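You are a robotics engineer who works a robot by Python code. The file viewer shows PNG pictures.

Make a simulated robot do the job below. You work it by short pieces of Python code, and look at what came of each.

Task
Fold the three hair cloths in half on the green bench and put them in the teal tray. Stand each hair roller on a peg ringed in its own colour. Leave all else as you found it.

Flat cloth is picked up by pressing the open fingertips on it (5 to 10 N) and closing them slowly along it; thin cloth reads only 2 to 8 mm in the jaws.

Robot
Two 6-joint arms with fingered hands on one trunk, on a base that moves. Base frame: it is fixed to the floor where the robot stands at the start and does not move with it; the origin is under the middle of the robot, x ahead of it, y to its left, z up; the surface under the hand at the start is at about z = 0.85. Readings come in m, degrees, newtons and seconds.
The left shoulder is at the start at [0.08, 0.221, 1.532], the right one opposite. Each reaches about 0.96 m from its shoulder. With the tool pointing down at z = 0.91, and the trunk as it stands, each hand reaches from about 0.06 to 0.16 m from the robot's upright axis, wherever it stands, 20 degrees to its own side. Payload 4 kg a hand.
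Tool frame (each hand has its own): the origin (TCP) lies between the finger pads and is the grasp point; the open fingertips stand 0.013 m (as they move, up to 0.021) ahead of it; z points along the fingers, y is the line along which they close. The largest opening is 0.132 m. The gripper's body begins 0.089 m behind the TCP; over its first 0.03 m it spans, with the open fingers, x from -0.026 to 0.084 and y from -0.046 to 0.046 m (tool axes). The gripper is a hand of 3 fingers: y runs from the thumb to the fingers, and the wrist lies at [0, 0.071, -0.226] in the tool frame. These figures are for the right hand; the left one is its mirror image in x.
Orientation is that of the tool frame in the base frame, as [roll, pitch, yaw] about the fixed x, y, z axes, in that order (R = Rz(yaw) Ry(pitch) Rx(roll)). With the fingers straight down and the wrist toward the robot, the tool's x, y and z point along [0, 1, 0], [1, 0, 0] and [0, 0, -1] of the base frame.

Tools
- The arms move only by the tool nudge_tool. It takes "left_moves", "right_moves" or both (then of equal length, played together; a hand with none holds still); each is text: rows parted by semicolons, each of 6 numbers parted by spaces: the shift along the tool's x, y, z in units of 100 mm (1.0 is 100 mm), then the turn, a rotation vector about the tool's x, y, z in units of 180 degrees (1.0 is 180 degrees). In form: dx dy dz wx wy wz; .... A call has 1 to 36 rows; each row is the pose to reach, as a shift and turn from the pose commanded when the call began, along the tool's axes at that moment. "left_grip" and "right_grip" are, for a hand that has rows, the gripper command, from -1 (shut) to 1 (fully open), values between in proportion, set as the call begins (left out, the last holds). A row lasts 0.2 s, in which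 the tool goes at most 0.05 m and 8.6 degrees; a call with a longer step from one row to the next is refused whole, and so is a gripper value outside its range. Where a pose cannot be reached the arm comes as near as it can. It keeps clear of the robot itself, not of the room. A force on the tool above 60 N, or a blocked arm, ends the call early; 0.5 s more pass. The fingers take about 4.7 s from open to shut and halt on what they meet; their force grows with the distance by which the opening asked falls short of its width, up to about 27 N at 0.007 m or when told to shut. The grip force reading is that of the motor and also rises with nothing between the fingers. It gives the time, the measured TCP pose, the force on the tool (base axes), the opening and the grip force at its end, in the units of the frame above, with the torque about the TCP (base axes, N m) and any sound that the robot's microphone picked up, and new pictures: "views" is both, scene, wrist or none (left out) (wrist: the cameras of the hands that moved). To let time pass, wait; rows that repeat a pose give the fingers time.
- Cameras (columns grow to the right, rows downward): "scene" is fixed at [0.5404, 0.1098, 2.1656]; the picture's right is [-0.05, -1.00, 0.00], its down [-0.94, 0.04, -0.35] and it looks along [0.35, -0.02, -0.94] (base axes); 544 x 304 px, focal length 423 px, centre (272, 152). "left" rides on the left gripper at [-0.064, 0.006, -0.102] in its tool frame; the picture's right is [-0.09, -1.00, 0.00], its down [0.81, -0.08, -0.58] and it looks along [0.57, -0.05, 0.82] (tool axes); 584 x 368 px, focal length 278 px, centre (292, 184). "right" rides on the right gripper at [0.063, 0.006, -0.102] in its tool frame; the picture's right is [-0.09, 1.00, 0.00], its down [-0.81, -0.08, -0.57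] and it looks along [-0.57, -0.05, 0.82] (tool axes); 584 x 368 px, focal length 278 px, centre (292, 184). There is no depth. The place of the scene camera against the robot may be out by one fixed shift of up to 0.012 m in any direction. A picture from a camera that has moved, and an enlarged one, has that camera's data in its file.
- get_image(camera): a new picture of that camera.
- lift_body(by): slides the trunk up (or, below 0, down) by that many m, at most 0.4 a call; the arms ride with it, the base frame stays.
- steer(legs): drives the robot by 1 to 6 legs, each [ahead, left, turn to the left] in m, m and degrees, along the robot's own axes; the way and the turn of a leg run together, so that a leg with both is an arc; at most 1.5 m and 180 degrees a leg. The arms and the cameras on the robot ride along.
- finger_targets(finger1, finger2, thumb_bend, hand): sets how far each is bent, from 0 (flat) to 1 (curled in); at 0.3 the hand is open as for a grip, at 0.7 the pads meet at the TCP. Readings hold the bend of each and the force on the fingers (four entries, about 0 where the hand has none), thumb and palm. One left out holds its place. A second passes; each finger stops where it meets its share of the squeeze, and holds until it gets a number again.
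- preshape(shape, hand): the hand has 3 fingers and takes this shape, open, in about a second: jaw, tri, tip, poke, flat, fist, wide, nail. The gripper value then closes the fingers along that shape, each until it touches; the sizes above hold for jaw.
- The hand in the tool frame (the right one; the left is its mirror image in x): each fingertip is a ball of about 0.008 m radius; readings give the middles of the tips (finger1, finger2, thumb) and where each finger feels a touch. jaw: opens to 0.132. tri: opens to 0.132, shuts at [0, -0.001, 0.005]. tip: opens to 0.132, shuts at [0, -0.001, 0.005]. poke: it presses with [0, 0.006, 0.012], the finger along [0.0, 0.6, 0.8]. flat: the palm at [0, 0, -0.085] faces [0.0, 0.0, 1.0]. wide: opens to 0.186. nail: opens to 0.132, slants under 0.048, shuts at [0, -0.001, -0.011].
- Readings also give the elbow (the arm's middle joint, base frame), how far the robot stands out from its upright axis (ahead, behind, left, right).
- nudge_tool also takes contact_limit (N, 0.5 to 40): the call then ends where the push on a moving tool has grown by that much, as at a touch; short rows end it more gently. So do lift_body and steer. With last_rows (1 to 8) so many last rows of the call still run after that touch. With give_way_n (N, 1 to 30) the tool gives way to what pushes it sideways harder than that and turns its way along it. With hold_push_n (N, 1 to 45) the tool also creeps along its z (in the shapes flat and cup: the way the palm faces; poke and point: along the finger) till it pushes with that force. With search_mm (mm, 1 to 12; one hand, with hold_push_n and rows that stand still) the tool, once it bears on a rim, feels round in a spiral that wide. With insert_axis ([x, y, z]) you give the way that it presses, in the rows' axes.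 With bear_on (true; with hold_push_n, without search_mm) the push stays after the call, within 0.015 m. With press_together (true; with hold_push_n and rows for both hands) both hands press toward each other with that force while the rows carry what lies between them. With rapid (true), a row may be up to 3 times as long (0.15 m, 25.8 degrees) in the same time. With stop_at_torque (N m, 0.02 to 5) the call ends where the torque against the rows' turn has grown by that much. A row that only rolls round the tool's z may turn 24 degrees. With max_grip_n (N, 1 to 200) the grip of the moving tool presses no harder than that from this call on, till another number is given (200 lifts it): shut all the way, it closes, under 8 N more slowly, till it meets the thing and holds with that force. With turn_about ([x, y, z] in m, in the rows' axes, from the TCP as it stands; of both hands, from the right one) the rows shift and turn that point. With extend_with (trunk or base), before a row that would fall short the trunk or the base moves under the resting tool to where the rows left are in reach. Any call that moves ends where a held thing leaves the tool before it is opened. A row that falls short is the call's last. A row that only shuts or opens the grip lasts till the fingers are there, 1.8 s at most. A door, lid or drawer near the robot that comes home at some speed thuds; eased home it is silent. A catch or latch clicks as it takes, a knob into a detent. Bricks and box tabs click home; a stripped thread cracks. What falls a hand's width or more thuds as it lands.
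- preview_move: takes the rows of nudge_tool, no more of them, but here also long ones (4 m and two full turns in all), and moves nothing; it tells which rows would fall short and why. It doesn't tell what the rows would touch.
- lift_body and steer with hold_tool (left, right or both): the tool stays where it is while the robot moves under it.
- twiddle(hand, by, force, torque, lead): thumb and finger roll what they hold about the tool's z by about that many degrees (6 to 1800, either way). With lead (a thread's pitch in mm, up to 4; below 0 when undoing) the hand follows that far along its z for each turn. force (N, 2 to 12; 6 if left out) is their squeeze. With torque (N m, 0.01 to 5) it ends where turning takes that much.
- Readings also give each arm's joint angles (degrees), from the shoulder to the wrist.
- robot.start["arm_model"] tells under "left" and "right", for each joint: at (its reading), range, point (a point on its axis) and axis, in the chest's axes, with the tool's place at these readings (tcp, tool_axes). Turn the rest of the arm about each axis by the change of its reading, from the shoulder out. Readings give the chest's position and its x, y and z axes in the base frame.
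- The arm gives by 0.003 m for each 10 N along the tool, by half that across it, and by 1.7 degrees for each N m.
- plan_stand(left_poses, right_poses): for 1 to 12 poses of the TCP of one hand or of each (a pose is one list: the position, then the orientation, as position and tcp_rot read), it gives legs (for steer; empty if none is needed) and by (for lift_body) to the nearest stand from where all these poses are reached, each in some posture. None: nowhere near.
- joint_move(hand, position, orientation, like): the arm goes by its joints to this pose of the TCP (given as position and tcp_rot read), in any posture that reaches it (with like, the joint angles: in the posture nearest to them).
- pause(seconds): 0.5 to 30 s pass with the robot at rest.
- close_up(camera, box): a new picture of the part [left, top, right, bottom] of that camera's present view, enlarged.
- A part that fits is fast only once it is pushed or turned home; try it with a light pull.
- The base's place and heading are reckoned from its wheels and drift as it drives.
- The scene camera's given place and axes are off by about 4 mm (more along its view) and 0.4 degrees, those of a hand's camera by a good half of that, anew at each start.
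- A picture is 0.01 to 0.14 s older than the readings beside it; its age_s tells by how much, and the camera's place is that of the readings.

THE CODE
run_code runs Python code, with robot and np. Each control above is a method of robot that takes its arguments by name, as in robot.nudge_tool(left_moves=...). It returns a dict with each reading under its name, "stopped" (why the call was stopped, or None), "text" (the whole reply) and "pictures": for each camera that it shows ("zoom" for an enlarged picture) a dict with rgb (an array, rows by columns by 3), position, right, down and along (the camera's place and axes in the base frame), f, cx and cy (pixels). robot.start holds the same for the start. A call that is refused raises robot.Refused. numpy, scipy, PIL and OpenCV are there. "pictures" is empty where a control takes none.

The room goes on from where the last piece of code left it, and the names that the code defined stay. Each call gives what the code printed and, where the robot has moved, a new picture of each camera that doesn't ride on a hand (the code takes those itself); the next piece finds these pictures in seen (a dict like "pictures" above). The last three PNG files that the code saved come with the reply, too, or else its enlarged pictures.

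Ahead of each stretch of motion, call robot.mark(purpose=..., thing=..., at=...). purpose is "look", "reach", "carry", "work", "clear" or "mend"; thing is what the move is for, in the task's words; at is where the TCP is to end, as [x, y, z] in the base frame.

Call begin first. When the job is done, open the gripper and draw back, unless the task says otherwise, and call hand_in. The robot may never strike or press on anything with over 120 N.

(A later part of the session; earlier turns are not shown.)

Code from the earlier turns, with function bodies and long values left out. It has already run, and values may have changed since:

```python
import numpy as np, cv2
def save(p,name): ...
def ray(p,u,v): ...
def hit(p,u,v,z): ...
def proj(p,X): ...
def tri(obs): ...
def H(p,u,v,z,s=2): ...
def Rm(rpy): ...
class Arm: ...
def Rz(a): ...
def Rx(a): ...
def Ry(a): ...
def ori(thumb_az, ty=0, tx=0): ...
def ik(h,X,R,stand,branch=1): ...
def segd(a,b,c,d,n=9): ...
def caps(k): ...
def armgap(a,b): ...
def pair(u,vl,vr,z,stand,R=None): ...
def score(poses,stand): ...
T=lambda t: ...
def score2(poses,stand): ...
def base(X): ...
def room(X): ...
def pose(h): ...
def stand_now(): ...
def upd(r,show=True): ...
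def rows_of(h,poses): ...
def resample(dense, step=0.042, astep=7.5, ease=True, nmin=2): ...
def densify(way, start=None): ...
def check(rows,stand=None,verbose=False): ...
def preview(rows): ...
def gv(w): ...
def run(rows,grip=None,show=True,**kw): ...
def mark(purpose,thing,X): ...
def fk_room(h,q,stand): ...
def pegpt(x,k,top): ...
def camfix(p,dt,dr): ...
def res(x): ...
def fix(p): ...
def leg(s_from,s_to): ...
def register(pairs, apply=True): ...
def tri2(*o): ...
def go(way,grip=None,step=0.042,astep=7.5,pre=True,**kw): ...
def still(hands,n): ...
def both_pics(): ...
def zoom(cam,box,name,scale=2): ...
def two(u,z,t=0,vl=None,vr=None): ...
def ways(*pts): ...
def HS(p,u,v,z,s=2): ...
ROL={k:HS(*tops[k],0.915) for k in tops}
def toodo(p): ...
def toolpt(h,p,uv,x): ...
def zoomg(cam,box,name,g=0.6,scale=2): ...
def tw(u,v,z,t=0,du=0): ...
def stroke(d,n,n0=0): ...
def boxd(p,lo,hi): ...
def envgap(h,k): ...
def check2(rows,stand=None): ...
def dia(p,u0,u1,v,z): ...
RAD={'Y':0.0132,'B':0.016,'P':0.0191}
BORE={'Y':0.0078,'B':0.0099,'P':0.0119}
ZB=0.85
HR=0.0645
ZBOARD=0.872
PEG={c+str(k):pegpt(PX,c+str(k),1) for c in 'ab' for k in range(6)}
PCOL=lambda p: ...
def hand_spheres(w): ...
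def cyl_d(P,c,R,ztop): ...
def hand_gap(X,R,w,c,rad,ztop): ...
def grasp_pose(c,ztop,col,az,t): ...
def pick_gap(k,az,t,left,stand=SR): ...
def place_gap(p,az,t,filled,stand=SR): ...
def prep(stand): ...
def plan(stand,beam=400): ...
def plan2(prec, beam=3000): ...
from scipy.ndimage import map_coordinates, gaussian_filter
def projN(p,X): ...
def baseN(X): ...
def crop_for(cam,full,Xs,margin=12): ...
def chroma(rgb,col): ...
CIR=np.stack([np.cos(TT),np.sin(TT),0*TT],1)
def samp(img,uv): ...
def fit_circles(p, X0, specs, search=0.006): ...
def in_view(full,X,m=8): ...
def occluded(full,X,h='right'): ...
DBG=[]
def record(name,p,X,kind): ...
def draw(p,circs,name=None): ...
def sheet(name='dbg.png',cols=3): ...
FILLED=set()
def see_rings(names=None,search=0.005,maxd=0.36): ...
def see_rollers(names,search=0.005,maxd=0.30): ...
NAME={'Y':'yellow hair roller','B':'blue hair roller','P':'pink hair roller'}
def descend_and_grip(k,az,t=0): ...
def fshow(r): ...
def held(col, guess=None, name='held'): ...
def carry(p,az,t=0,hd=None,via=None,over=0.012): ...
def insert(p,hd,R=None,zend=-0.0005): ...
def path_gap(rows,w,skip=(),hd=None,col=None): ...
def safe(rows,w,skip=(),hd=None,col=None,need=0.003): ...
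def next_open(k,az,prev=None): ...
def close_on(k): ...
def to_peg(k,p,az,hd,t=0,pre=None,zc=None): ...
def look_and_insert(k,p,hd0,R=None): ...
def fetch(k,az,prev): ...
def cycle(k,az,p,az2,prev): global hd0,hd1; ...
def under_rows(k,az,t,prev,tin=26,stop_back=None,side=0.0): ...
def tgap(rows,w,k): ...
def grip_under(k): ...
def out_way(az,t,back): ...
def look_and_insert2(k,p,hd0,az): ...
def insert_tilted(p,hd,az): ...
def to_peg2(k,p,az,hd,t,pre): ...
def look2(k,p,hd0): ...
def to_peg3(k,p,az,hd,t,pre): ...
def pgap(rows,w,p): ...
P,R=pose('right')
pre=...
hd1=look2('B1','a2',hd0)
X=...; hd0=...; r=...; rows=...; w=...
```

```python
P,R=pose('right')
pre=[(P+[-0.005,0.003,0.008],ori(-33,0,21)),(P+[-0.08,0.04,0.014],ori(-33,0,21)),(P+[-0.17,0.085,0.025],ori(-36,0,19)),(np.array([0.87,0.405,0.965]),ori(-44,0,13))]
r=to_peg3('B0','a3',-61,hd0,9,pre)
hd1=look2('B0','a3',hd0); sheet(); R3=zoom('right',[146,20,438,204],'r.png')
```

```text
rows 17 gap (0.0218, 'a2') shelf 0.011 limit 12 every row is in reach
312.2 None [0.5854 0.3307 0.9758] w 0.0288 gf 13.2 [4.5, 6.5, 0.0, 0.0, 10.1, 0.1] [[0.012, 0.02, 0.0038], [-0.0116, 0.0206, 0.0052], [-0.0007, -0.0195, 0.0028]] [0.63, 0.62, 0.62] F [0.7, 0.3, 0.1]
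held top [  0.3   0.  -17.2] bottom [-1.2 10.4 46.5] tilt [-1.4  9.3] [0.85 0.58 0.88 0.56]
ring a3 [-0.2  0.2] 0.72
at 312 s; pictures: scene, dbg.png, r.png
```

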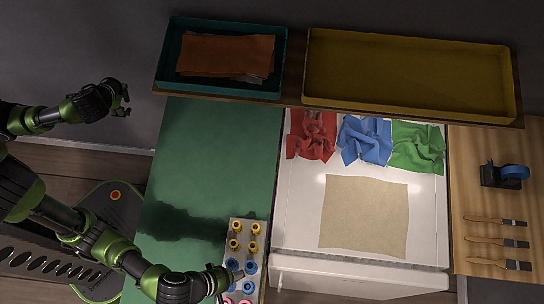

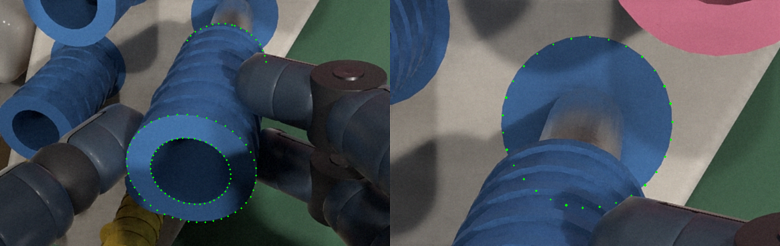

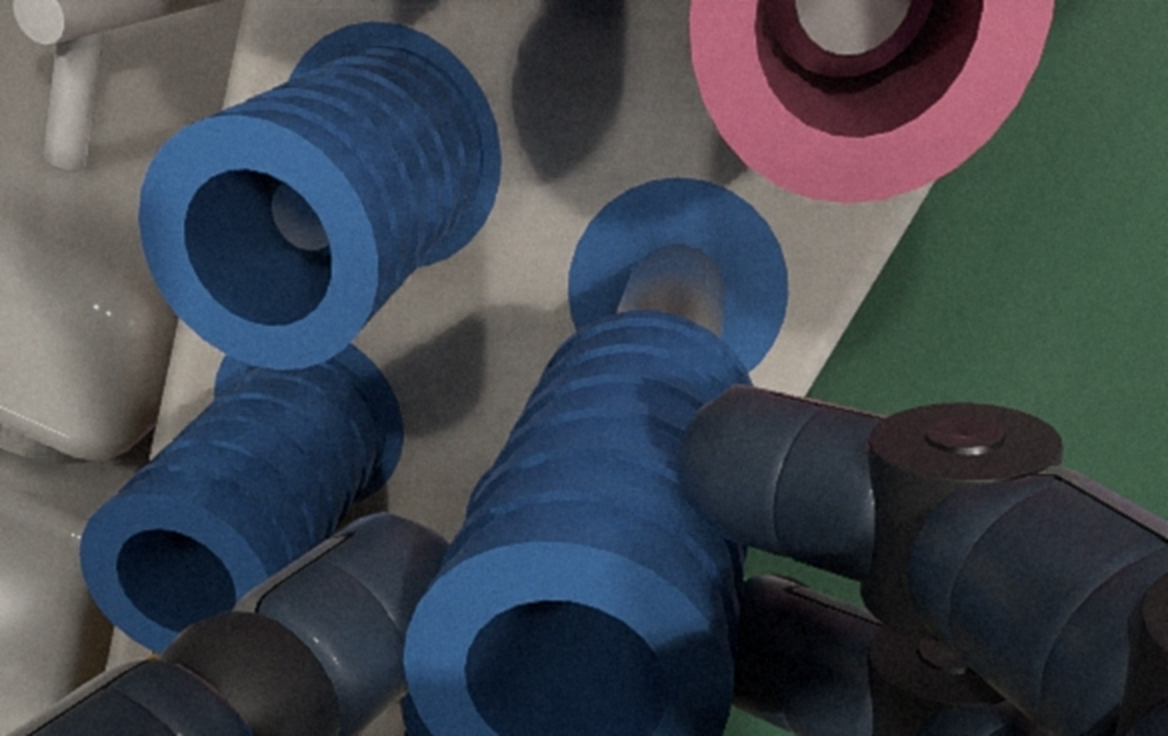

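```python
r=insert_tilted('a3',hd1,-61); R3=zoom('right',[146,40,438,224],'r1.png',1)
if not r['stopped']:
    FILLED.add('a3'); P,R=pose('right')
    end=np.array([0.575,0.345,1.10])
    rows=resample(densify({'right':[(P+[0,0,0.03],R),(P+[0,0.002,0.07],R),(end,ori(-58,0,14))]}),step=0.04); rows={'right':[pose('right')]*2+rows['right']}
    safe(rows,0.042,skip=('a3',))
    mark('clear','hair rollers',end)
    r=run(rows,grip={'right':0.042},show=False); fshow(r)
    R3=zoom('right',[0,0,584,368],'r.png')
```

```text
lean 9.600034536620752
  gap (0.0053, 'b3')
315.0 None [0.5856 0.3311 0.9199] w 0.0288 gf 13.0 [4.8, 6.5, 0.0, 0.0, 9.9, 0.0] [[0.012, 0.02, 0.0038], [-0.0116, 0.0206, 0.0052], [-0.0007, -0.0195, 0.0028]] [0.63, 0.62, 0.62] F [0.5, 0.7, 1.4]
aim [0.5859 0.3315 0.9196]
  rows 8 gap (0.0043, 'b3') shelf 0.327 limit 11 every row is in reach
318.5 None [0.5752 0.3454 1.1   ] w 0.0417 gf 0.0 [0.0, 0.0, 0.0, 0.1, 0.0, 0.0] [[0.0116, 0.0291, 0.0065], [-0.0126, 0.0291, 0.0042], [0.0002, -0.0294, 0.0033]] [0.57, 0.57, 0.57] F [0.9, -0.4, -0.3]
at 319 s; pictures: scene, r1.png, r.png
```

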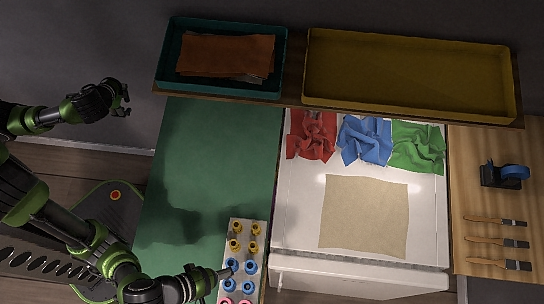

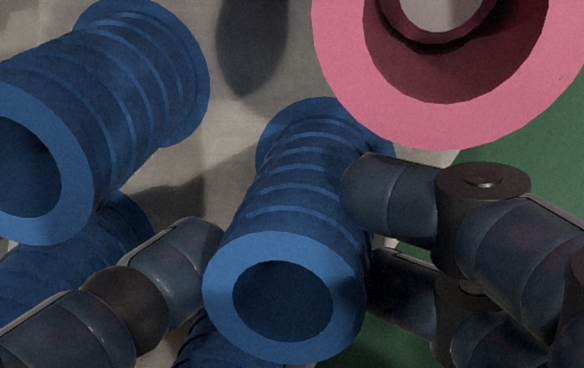

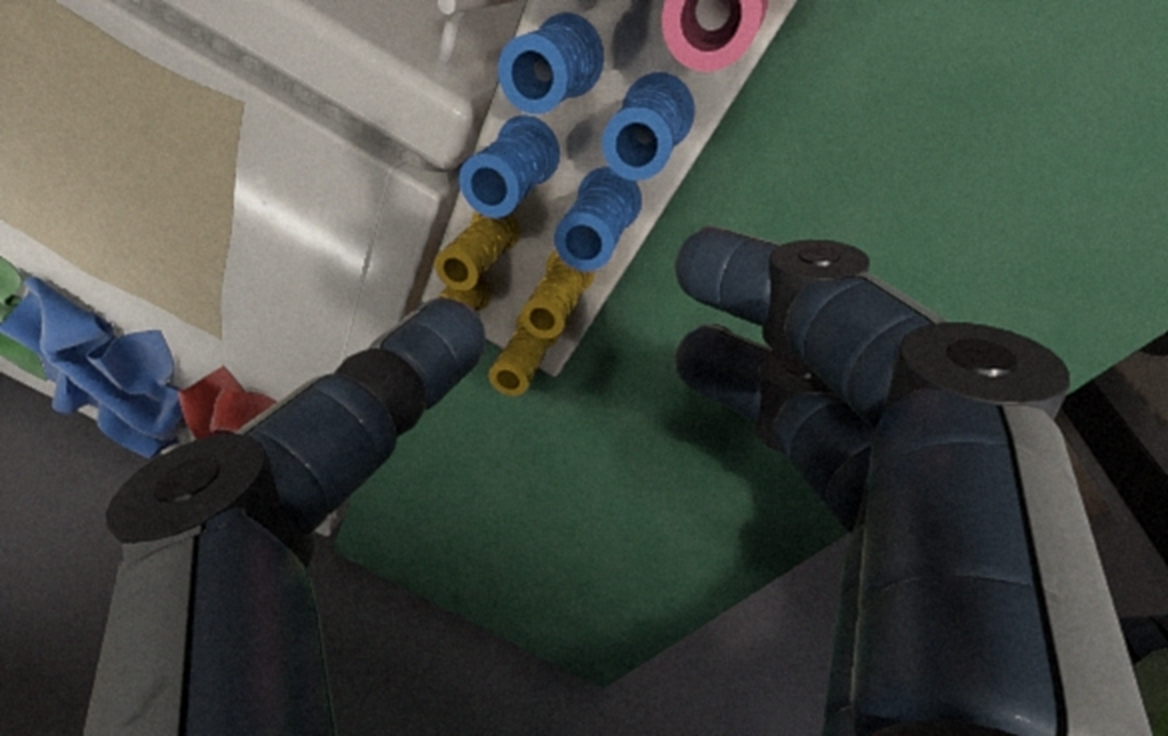

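```python
end=np.array([0.485,0.45,1.13]); Re=ori(-80,0,25)
rows=resample(densify({'right':[(end,Re)]}),step=0.03,astep=5); rows['left']=[pose('left')]*len(rows['right'])
check(rows); t=preview(rows)['text']
if t.startswith('every'):
    mark('clear','hair rollers',end)
    r=run(rows,grip={'right':0.07,'left':0.05})
    R3=zoom('right',[0,0,584,368],'r.png'); DBG.clear()
    full=robot.get_image(camera='right')['pictures']['right']
    for q in PEG:
        X0=np.array([*PEG[q][:2],ZBOARD+HR]); col=PCOL(q)
        if not in_view(full,X0) or occluded(full,X0): print(q,'hidden'); continue
        p=crop_for('right',full,X0+CIR*RAD[col]); lum=gaussian_filter(np.log(np.asarray(p['rgb']).astype(float).sum(2)+20),1.2)
        X,s=fit_circles(p,X0,[(lum,RAD[col],1,0.25),(lum,BORE[col],-1,0.25)],0.006); print(q,col,((X-X0)*1e3)[:2].round(1),round(s,2))
    zs_=zoom('scene',[160,200,346,304],'z2.png'); zq=zoomg('scene',[150,10,300,100],'z1.png')
```

```text
rows 7 limit margin -3.1 gap 0.211 reach 0.437 max dq 5
right hand would fall short: row 6, 7 (row 6: joint 1, 3 at its end (1 is at the shoulder); short by 0.004 m and 1.0 degrees; no clear posture reaches the last pose from here; it does with the base 0.0 m ahead and 0.1 to the left; it does with the tool turned by [15.0, 0.0, 0.0] degrees about the base axes; with extend_with the robot looks for a place from which the rows are in reach)
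left fingertips at the last pose, as now bent (base frame): [[1.177, 0.543, 0.95], [1.172, 0.519, 0.949], [1.204, 0.526, 0.957]]
right fingertips at the last pose, as now bent (base frame): [[0.526, 0.381, 1.113], [0.55, 0.381, 1.113], [0.537, 0.328, 1.139]]
at 319 s; pictures: scene
```

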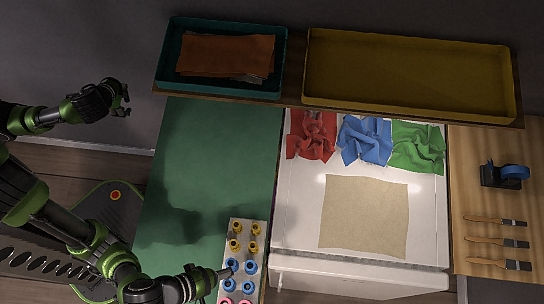

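```python
end=np.array([0.47,0.385,1.13]); Re=ori(-80,0,20)
rows=resample(densify({'right':[(end,Re)]}),step=0.03,astep=5); rows['left']=[pose('left')]*len(rows['right'])
check(rows); t=preview(rows)['text']
if t.startswith('every'):
    mark('clear','hair rollers',end)
    r=run(rows,grip={'right':0.07,'left':0.05})
    R3=zoom('right',[0,0,584,368],'r.png'); DBG.clear()
    full=robot.get_image(camera='right')['pictures']['right']
    for q in PEG:
        X0=np.array([*PEG[q][:2],ZBOARD+HR]); col=PCOL(q)
        if not in_view(full,X0) or occluded(full,X0): print(q,'hidden'); continue
        p=crop_for('right',full,X0+CIR*RAD[col]); lum=gaussian_filter(np.log(np.asarray(p['rgb']).astype(float).sum(2)+20),1.2)
        X,s=fit_circles(p,X0,[(lum,RAD[col],1,0.25),(lum,BORE[col],-1,0.25)],0.006); print(q,col,((X-X0)*1e3)[:2].round(1),round(s,2))
    zs_=zoom('scene',[160,200,346,304],'z2.png'); zq=zoomg('scene',[150,10,300,100],'z1.png')
```

```text
rows 6 limit margin 7.7 gap 0.223 reach 0.437 max dq 4
every row is in reach
left fingertips at the last pose, as now bent (base frame): [[1.177, 0.543, 0.95], [1.172, 0.519, 0.949], [1.204, 0.526, 0.957]]
right fingertips at the last pose, as now bent (base frame): [[0.499, 0.321, 1.115], [0.523, 0.321, 1.116], [0.51, 0.266, 1.137]]
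t 320.7 stopped: None stand [  0.759   0.976 -37.905   1.412]
  left [1.0922 0.7406 0.9585] F [1.9, -2.1, 0.9] w 0.0489 gf 0.1 ff [0.0, 0.0, 0.0, 0.1, 0.1, 0.0]
  right [0.47   0.3858 1.1304] F [1.1, -1.9, 0.3] w 0.0693 gf 0.0 ff [0.0, 0.0, 0.0, 0.0, 0.1, 0.0]
a0 Y [-2.5  0.9] 0.88
a1 Y [-1.4  1.4] 0.59
a2 B [-1.4  0.8] 0.66
a3 B [-0.5  0.3] 0.81
a4 P [-0.6  1.7] 0.92
a5 P [-0.5  1. ] 0.91
b0 Y [-3.6  0.4] 0.65
b1 Y [-1.1  1.5] 0.64
b2 B [-1.   2.1] 0.53
b3 B [-2.6  2. ] 0.63
b4 P [-0.6  1.8] 0.8
b5 P [-0.3  1.6] 0.9
at 321 s; pictures: scene, r.png, z2.png, z1.png
```

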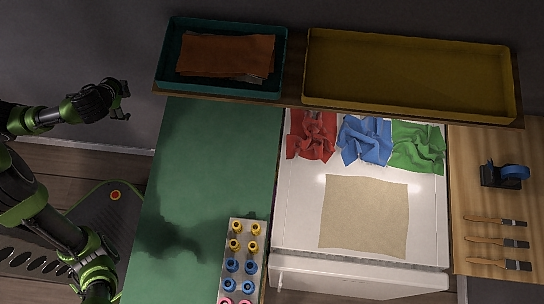

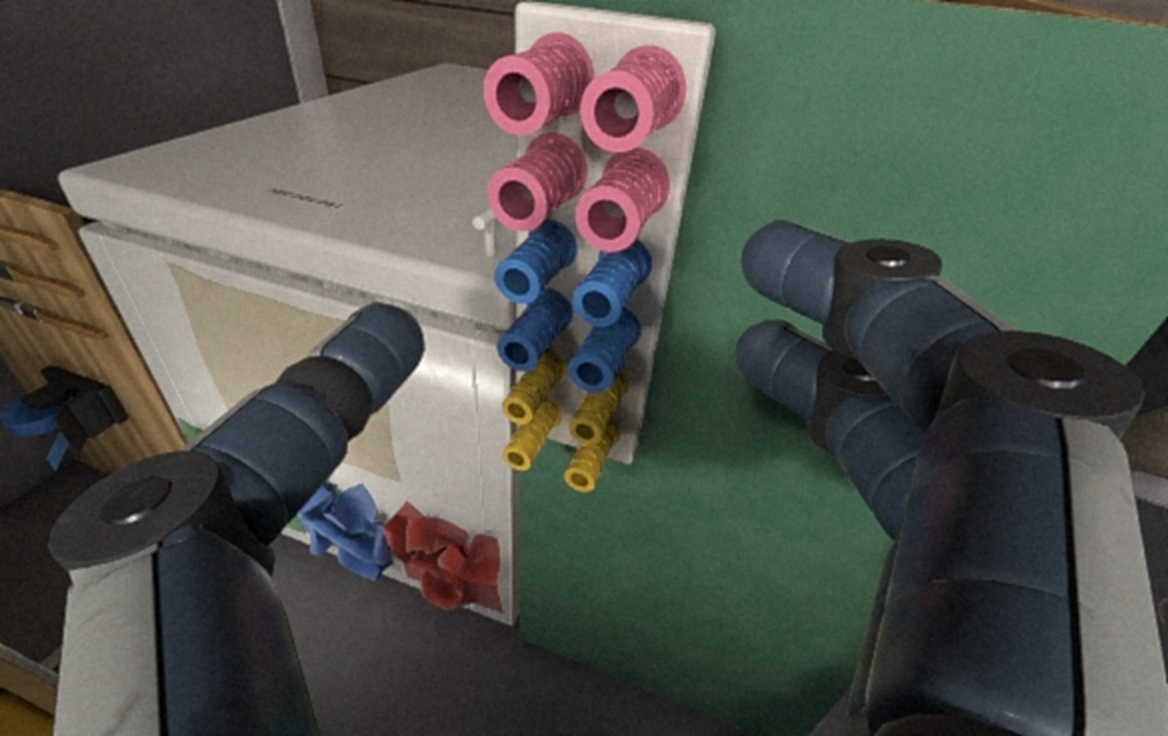

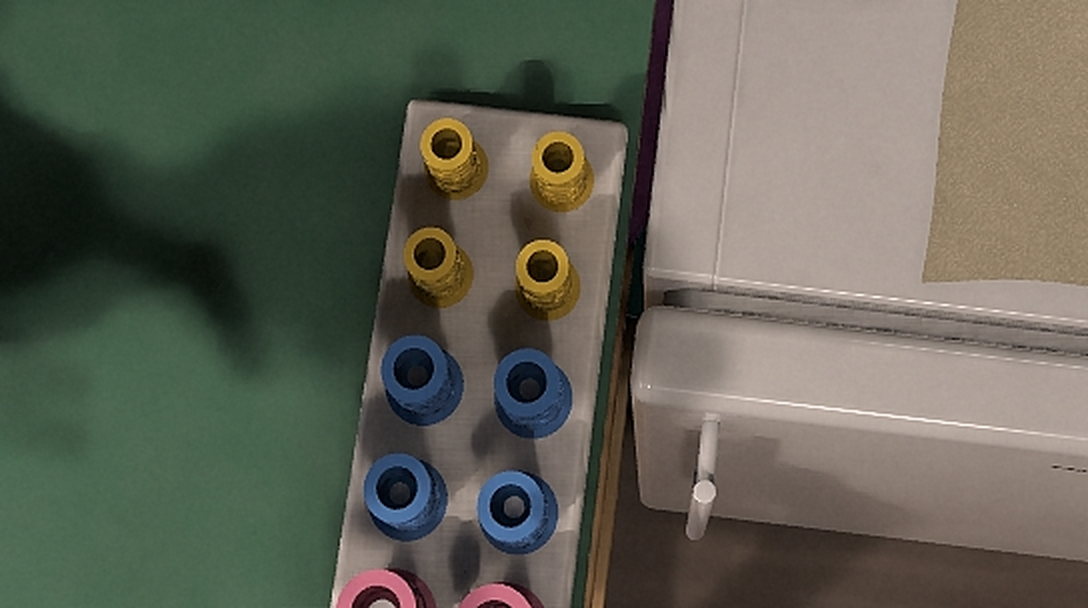

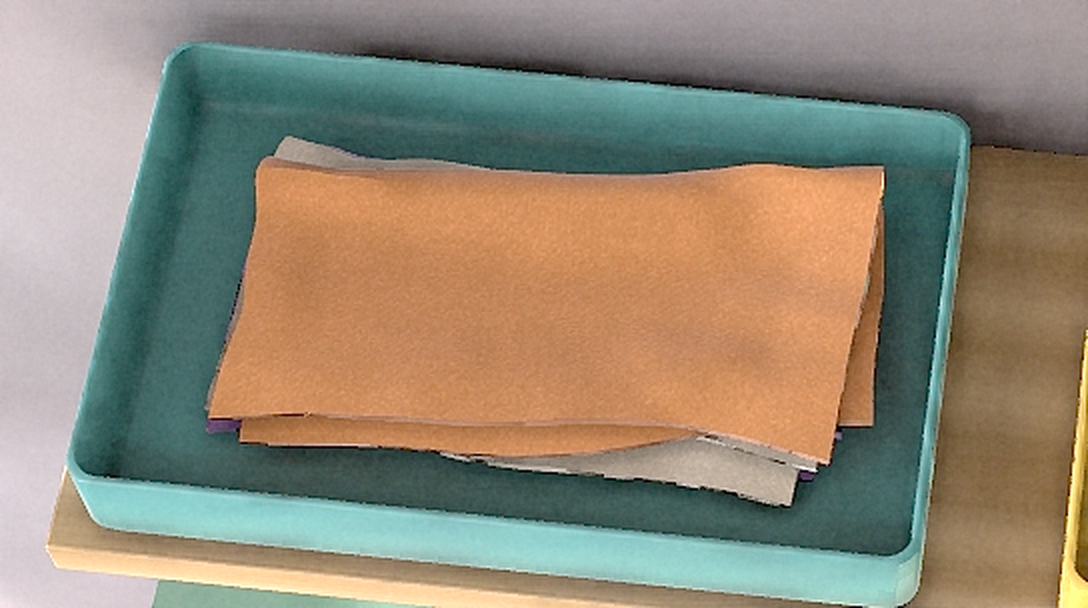

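Request:
hand_in()

```text
Handed in.
```

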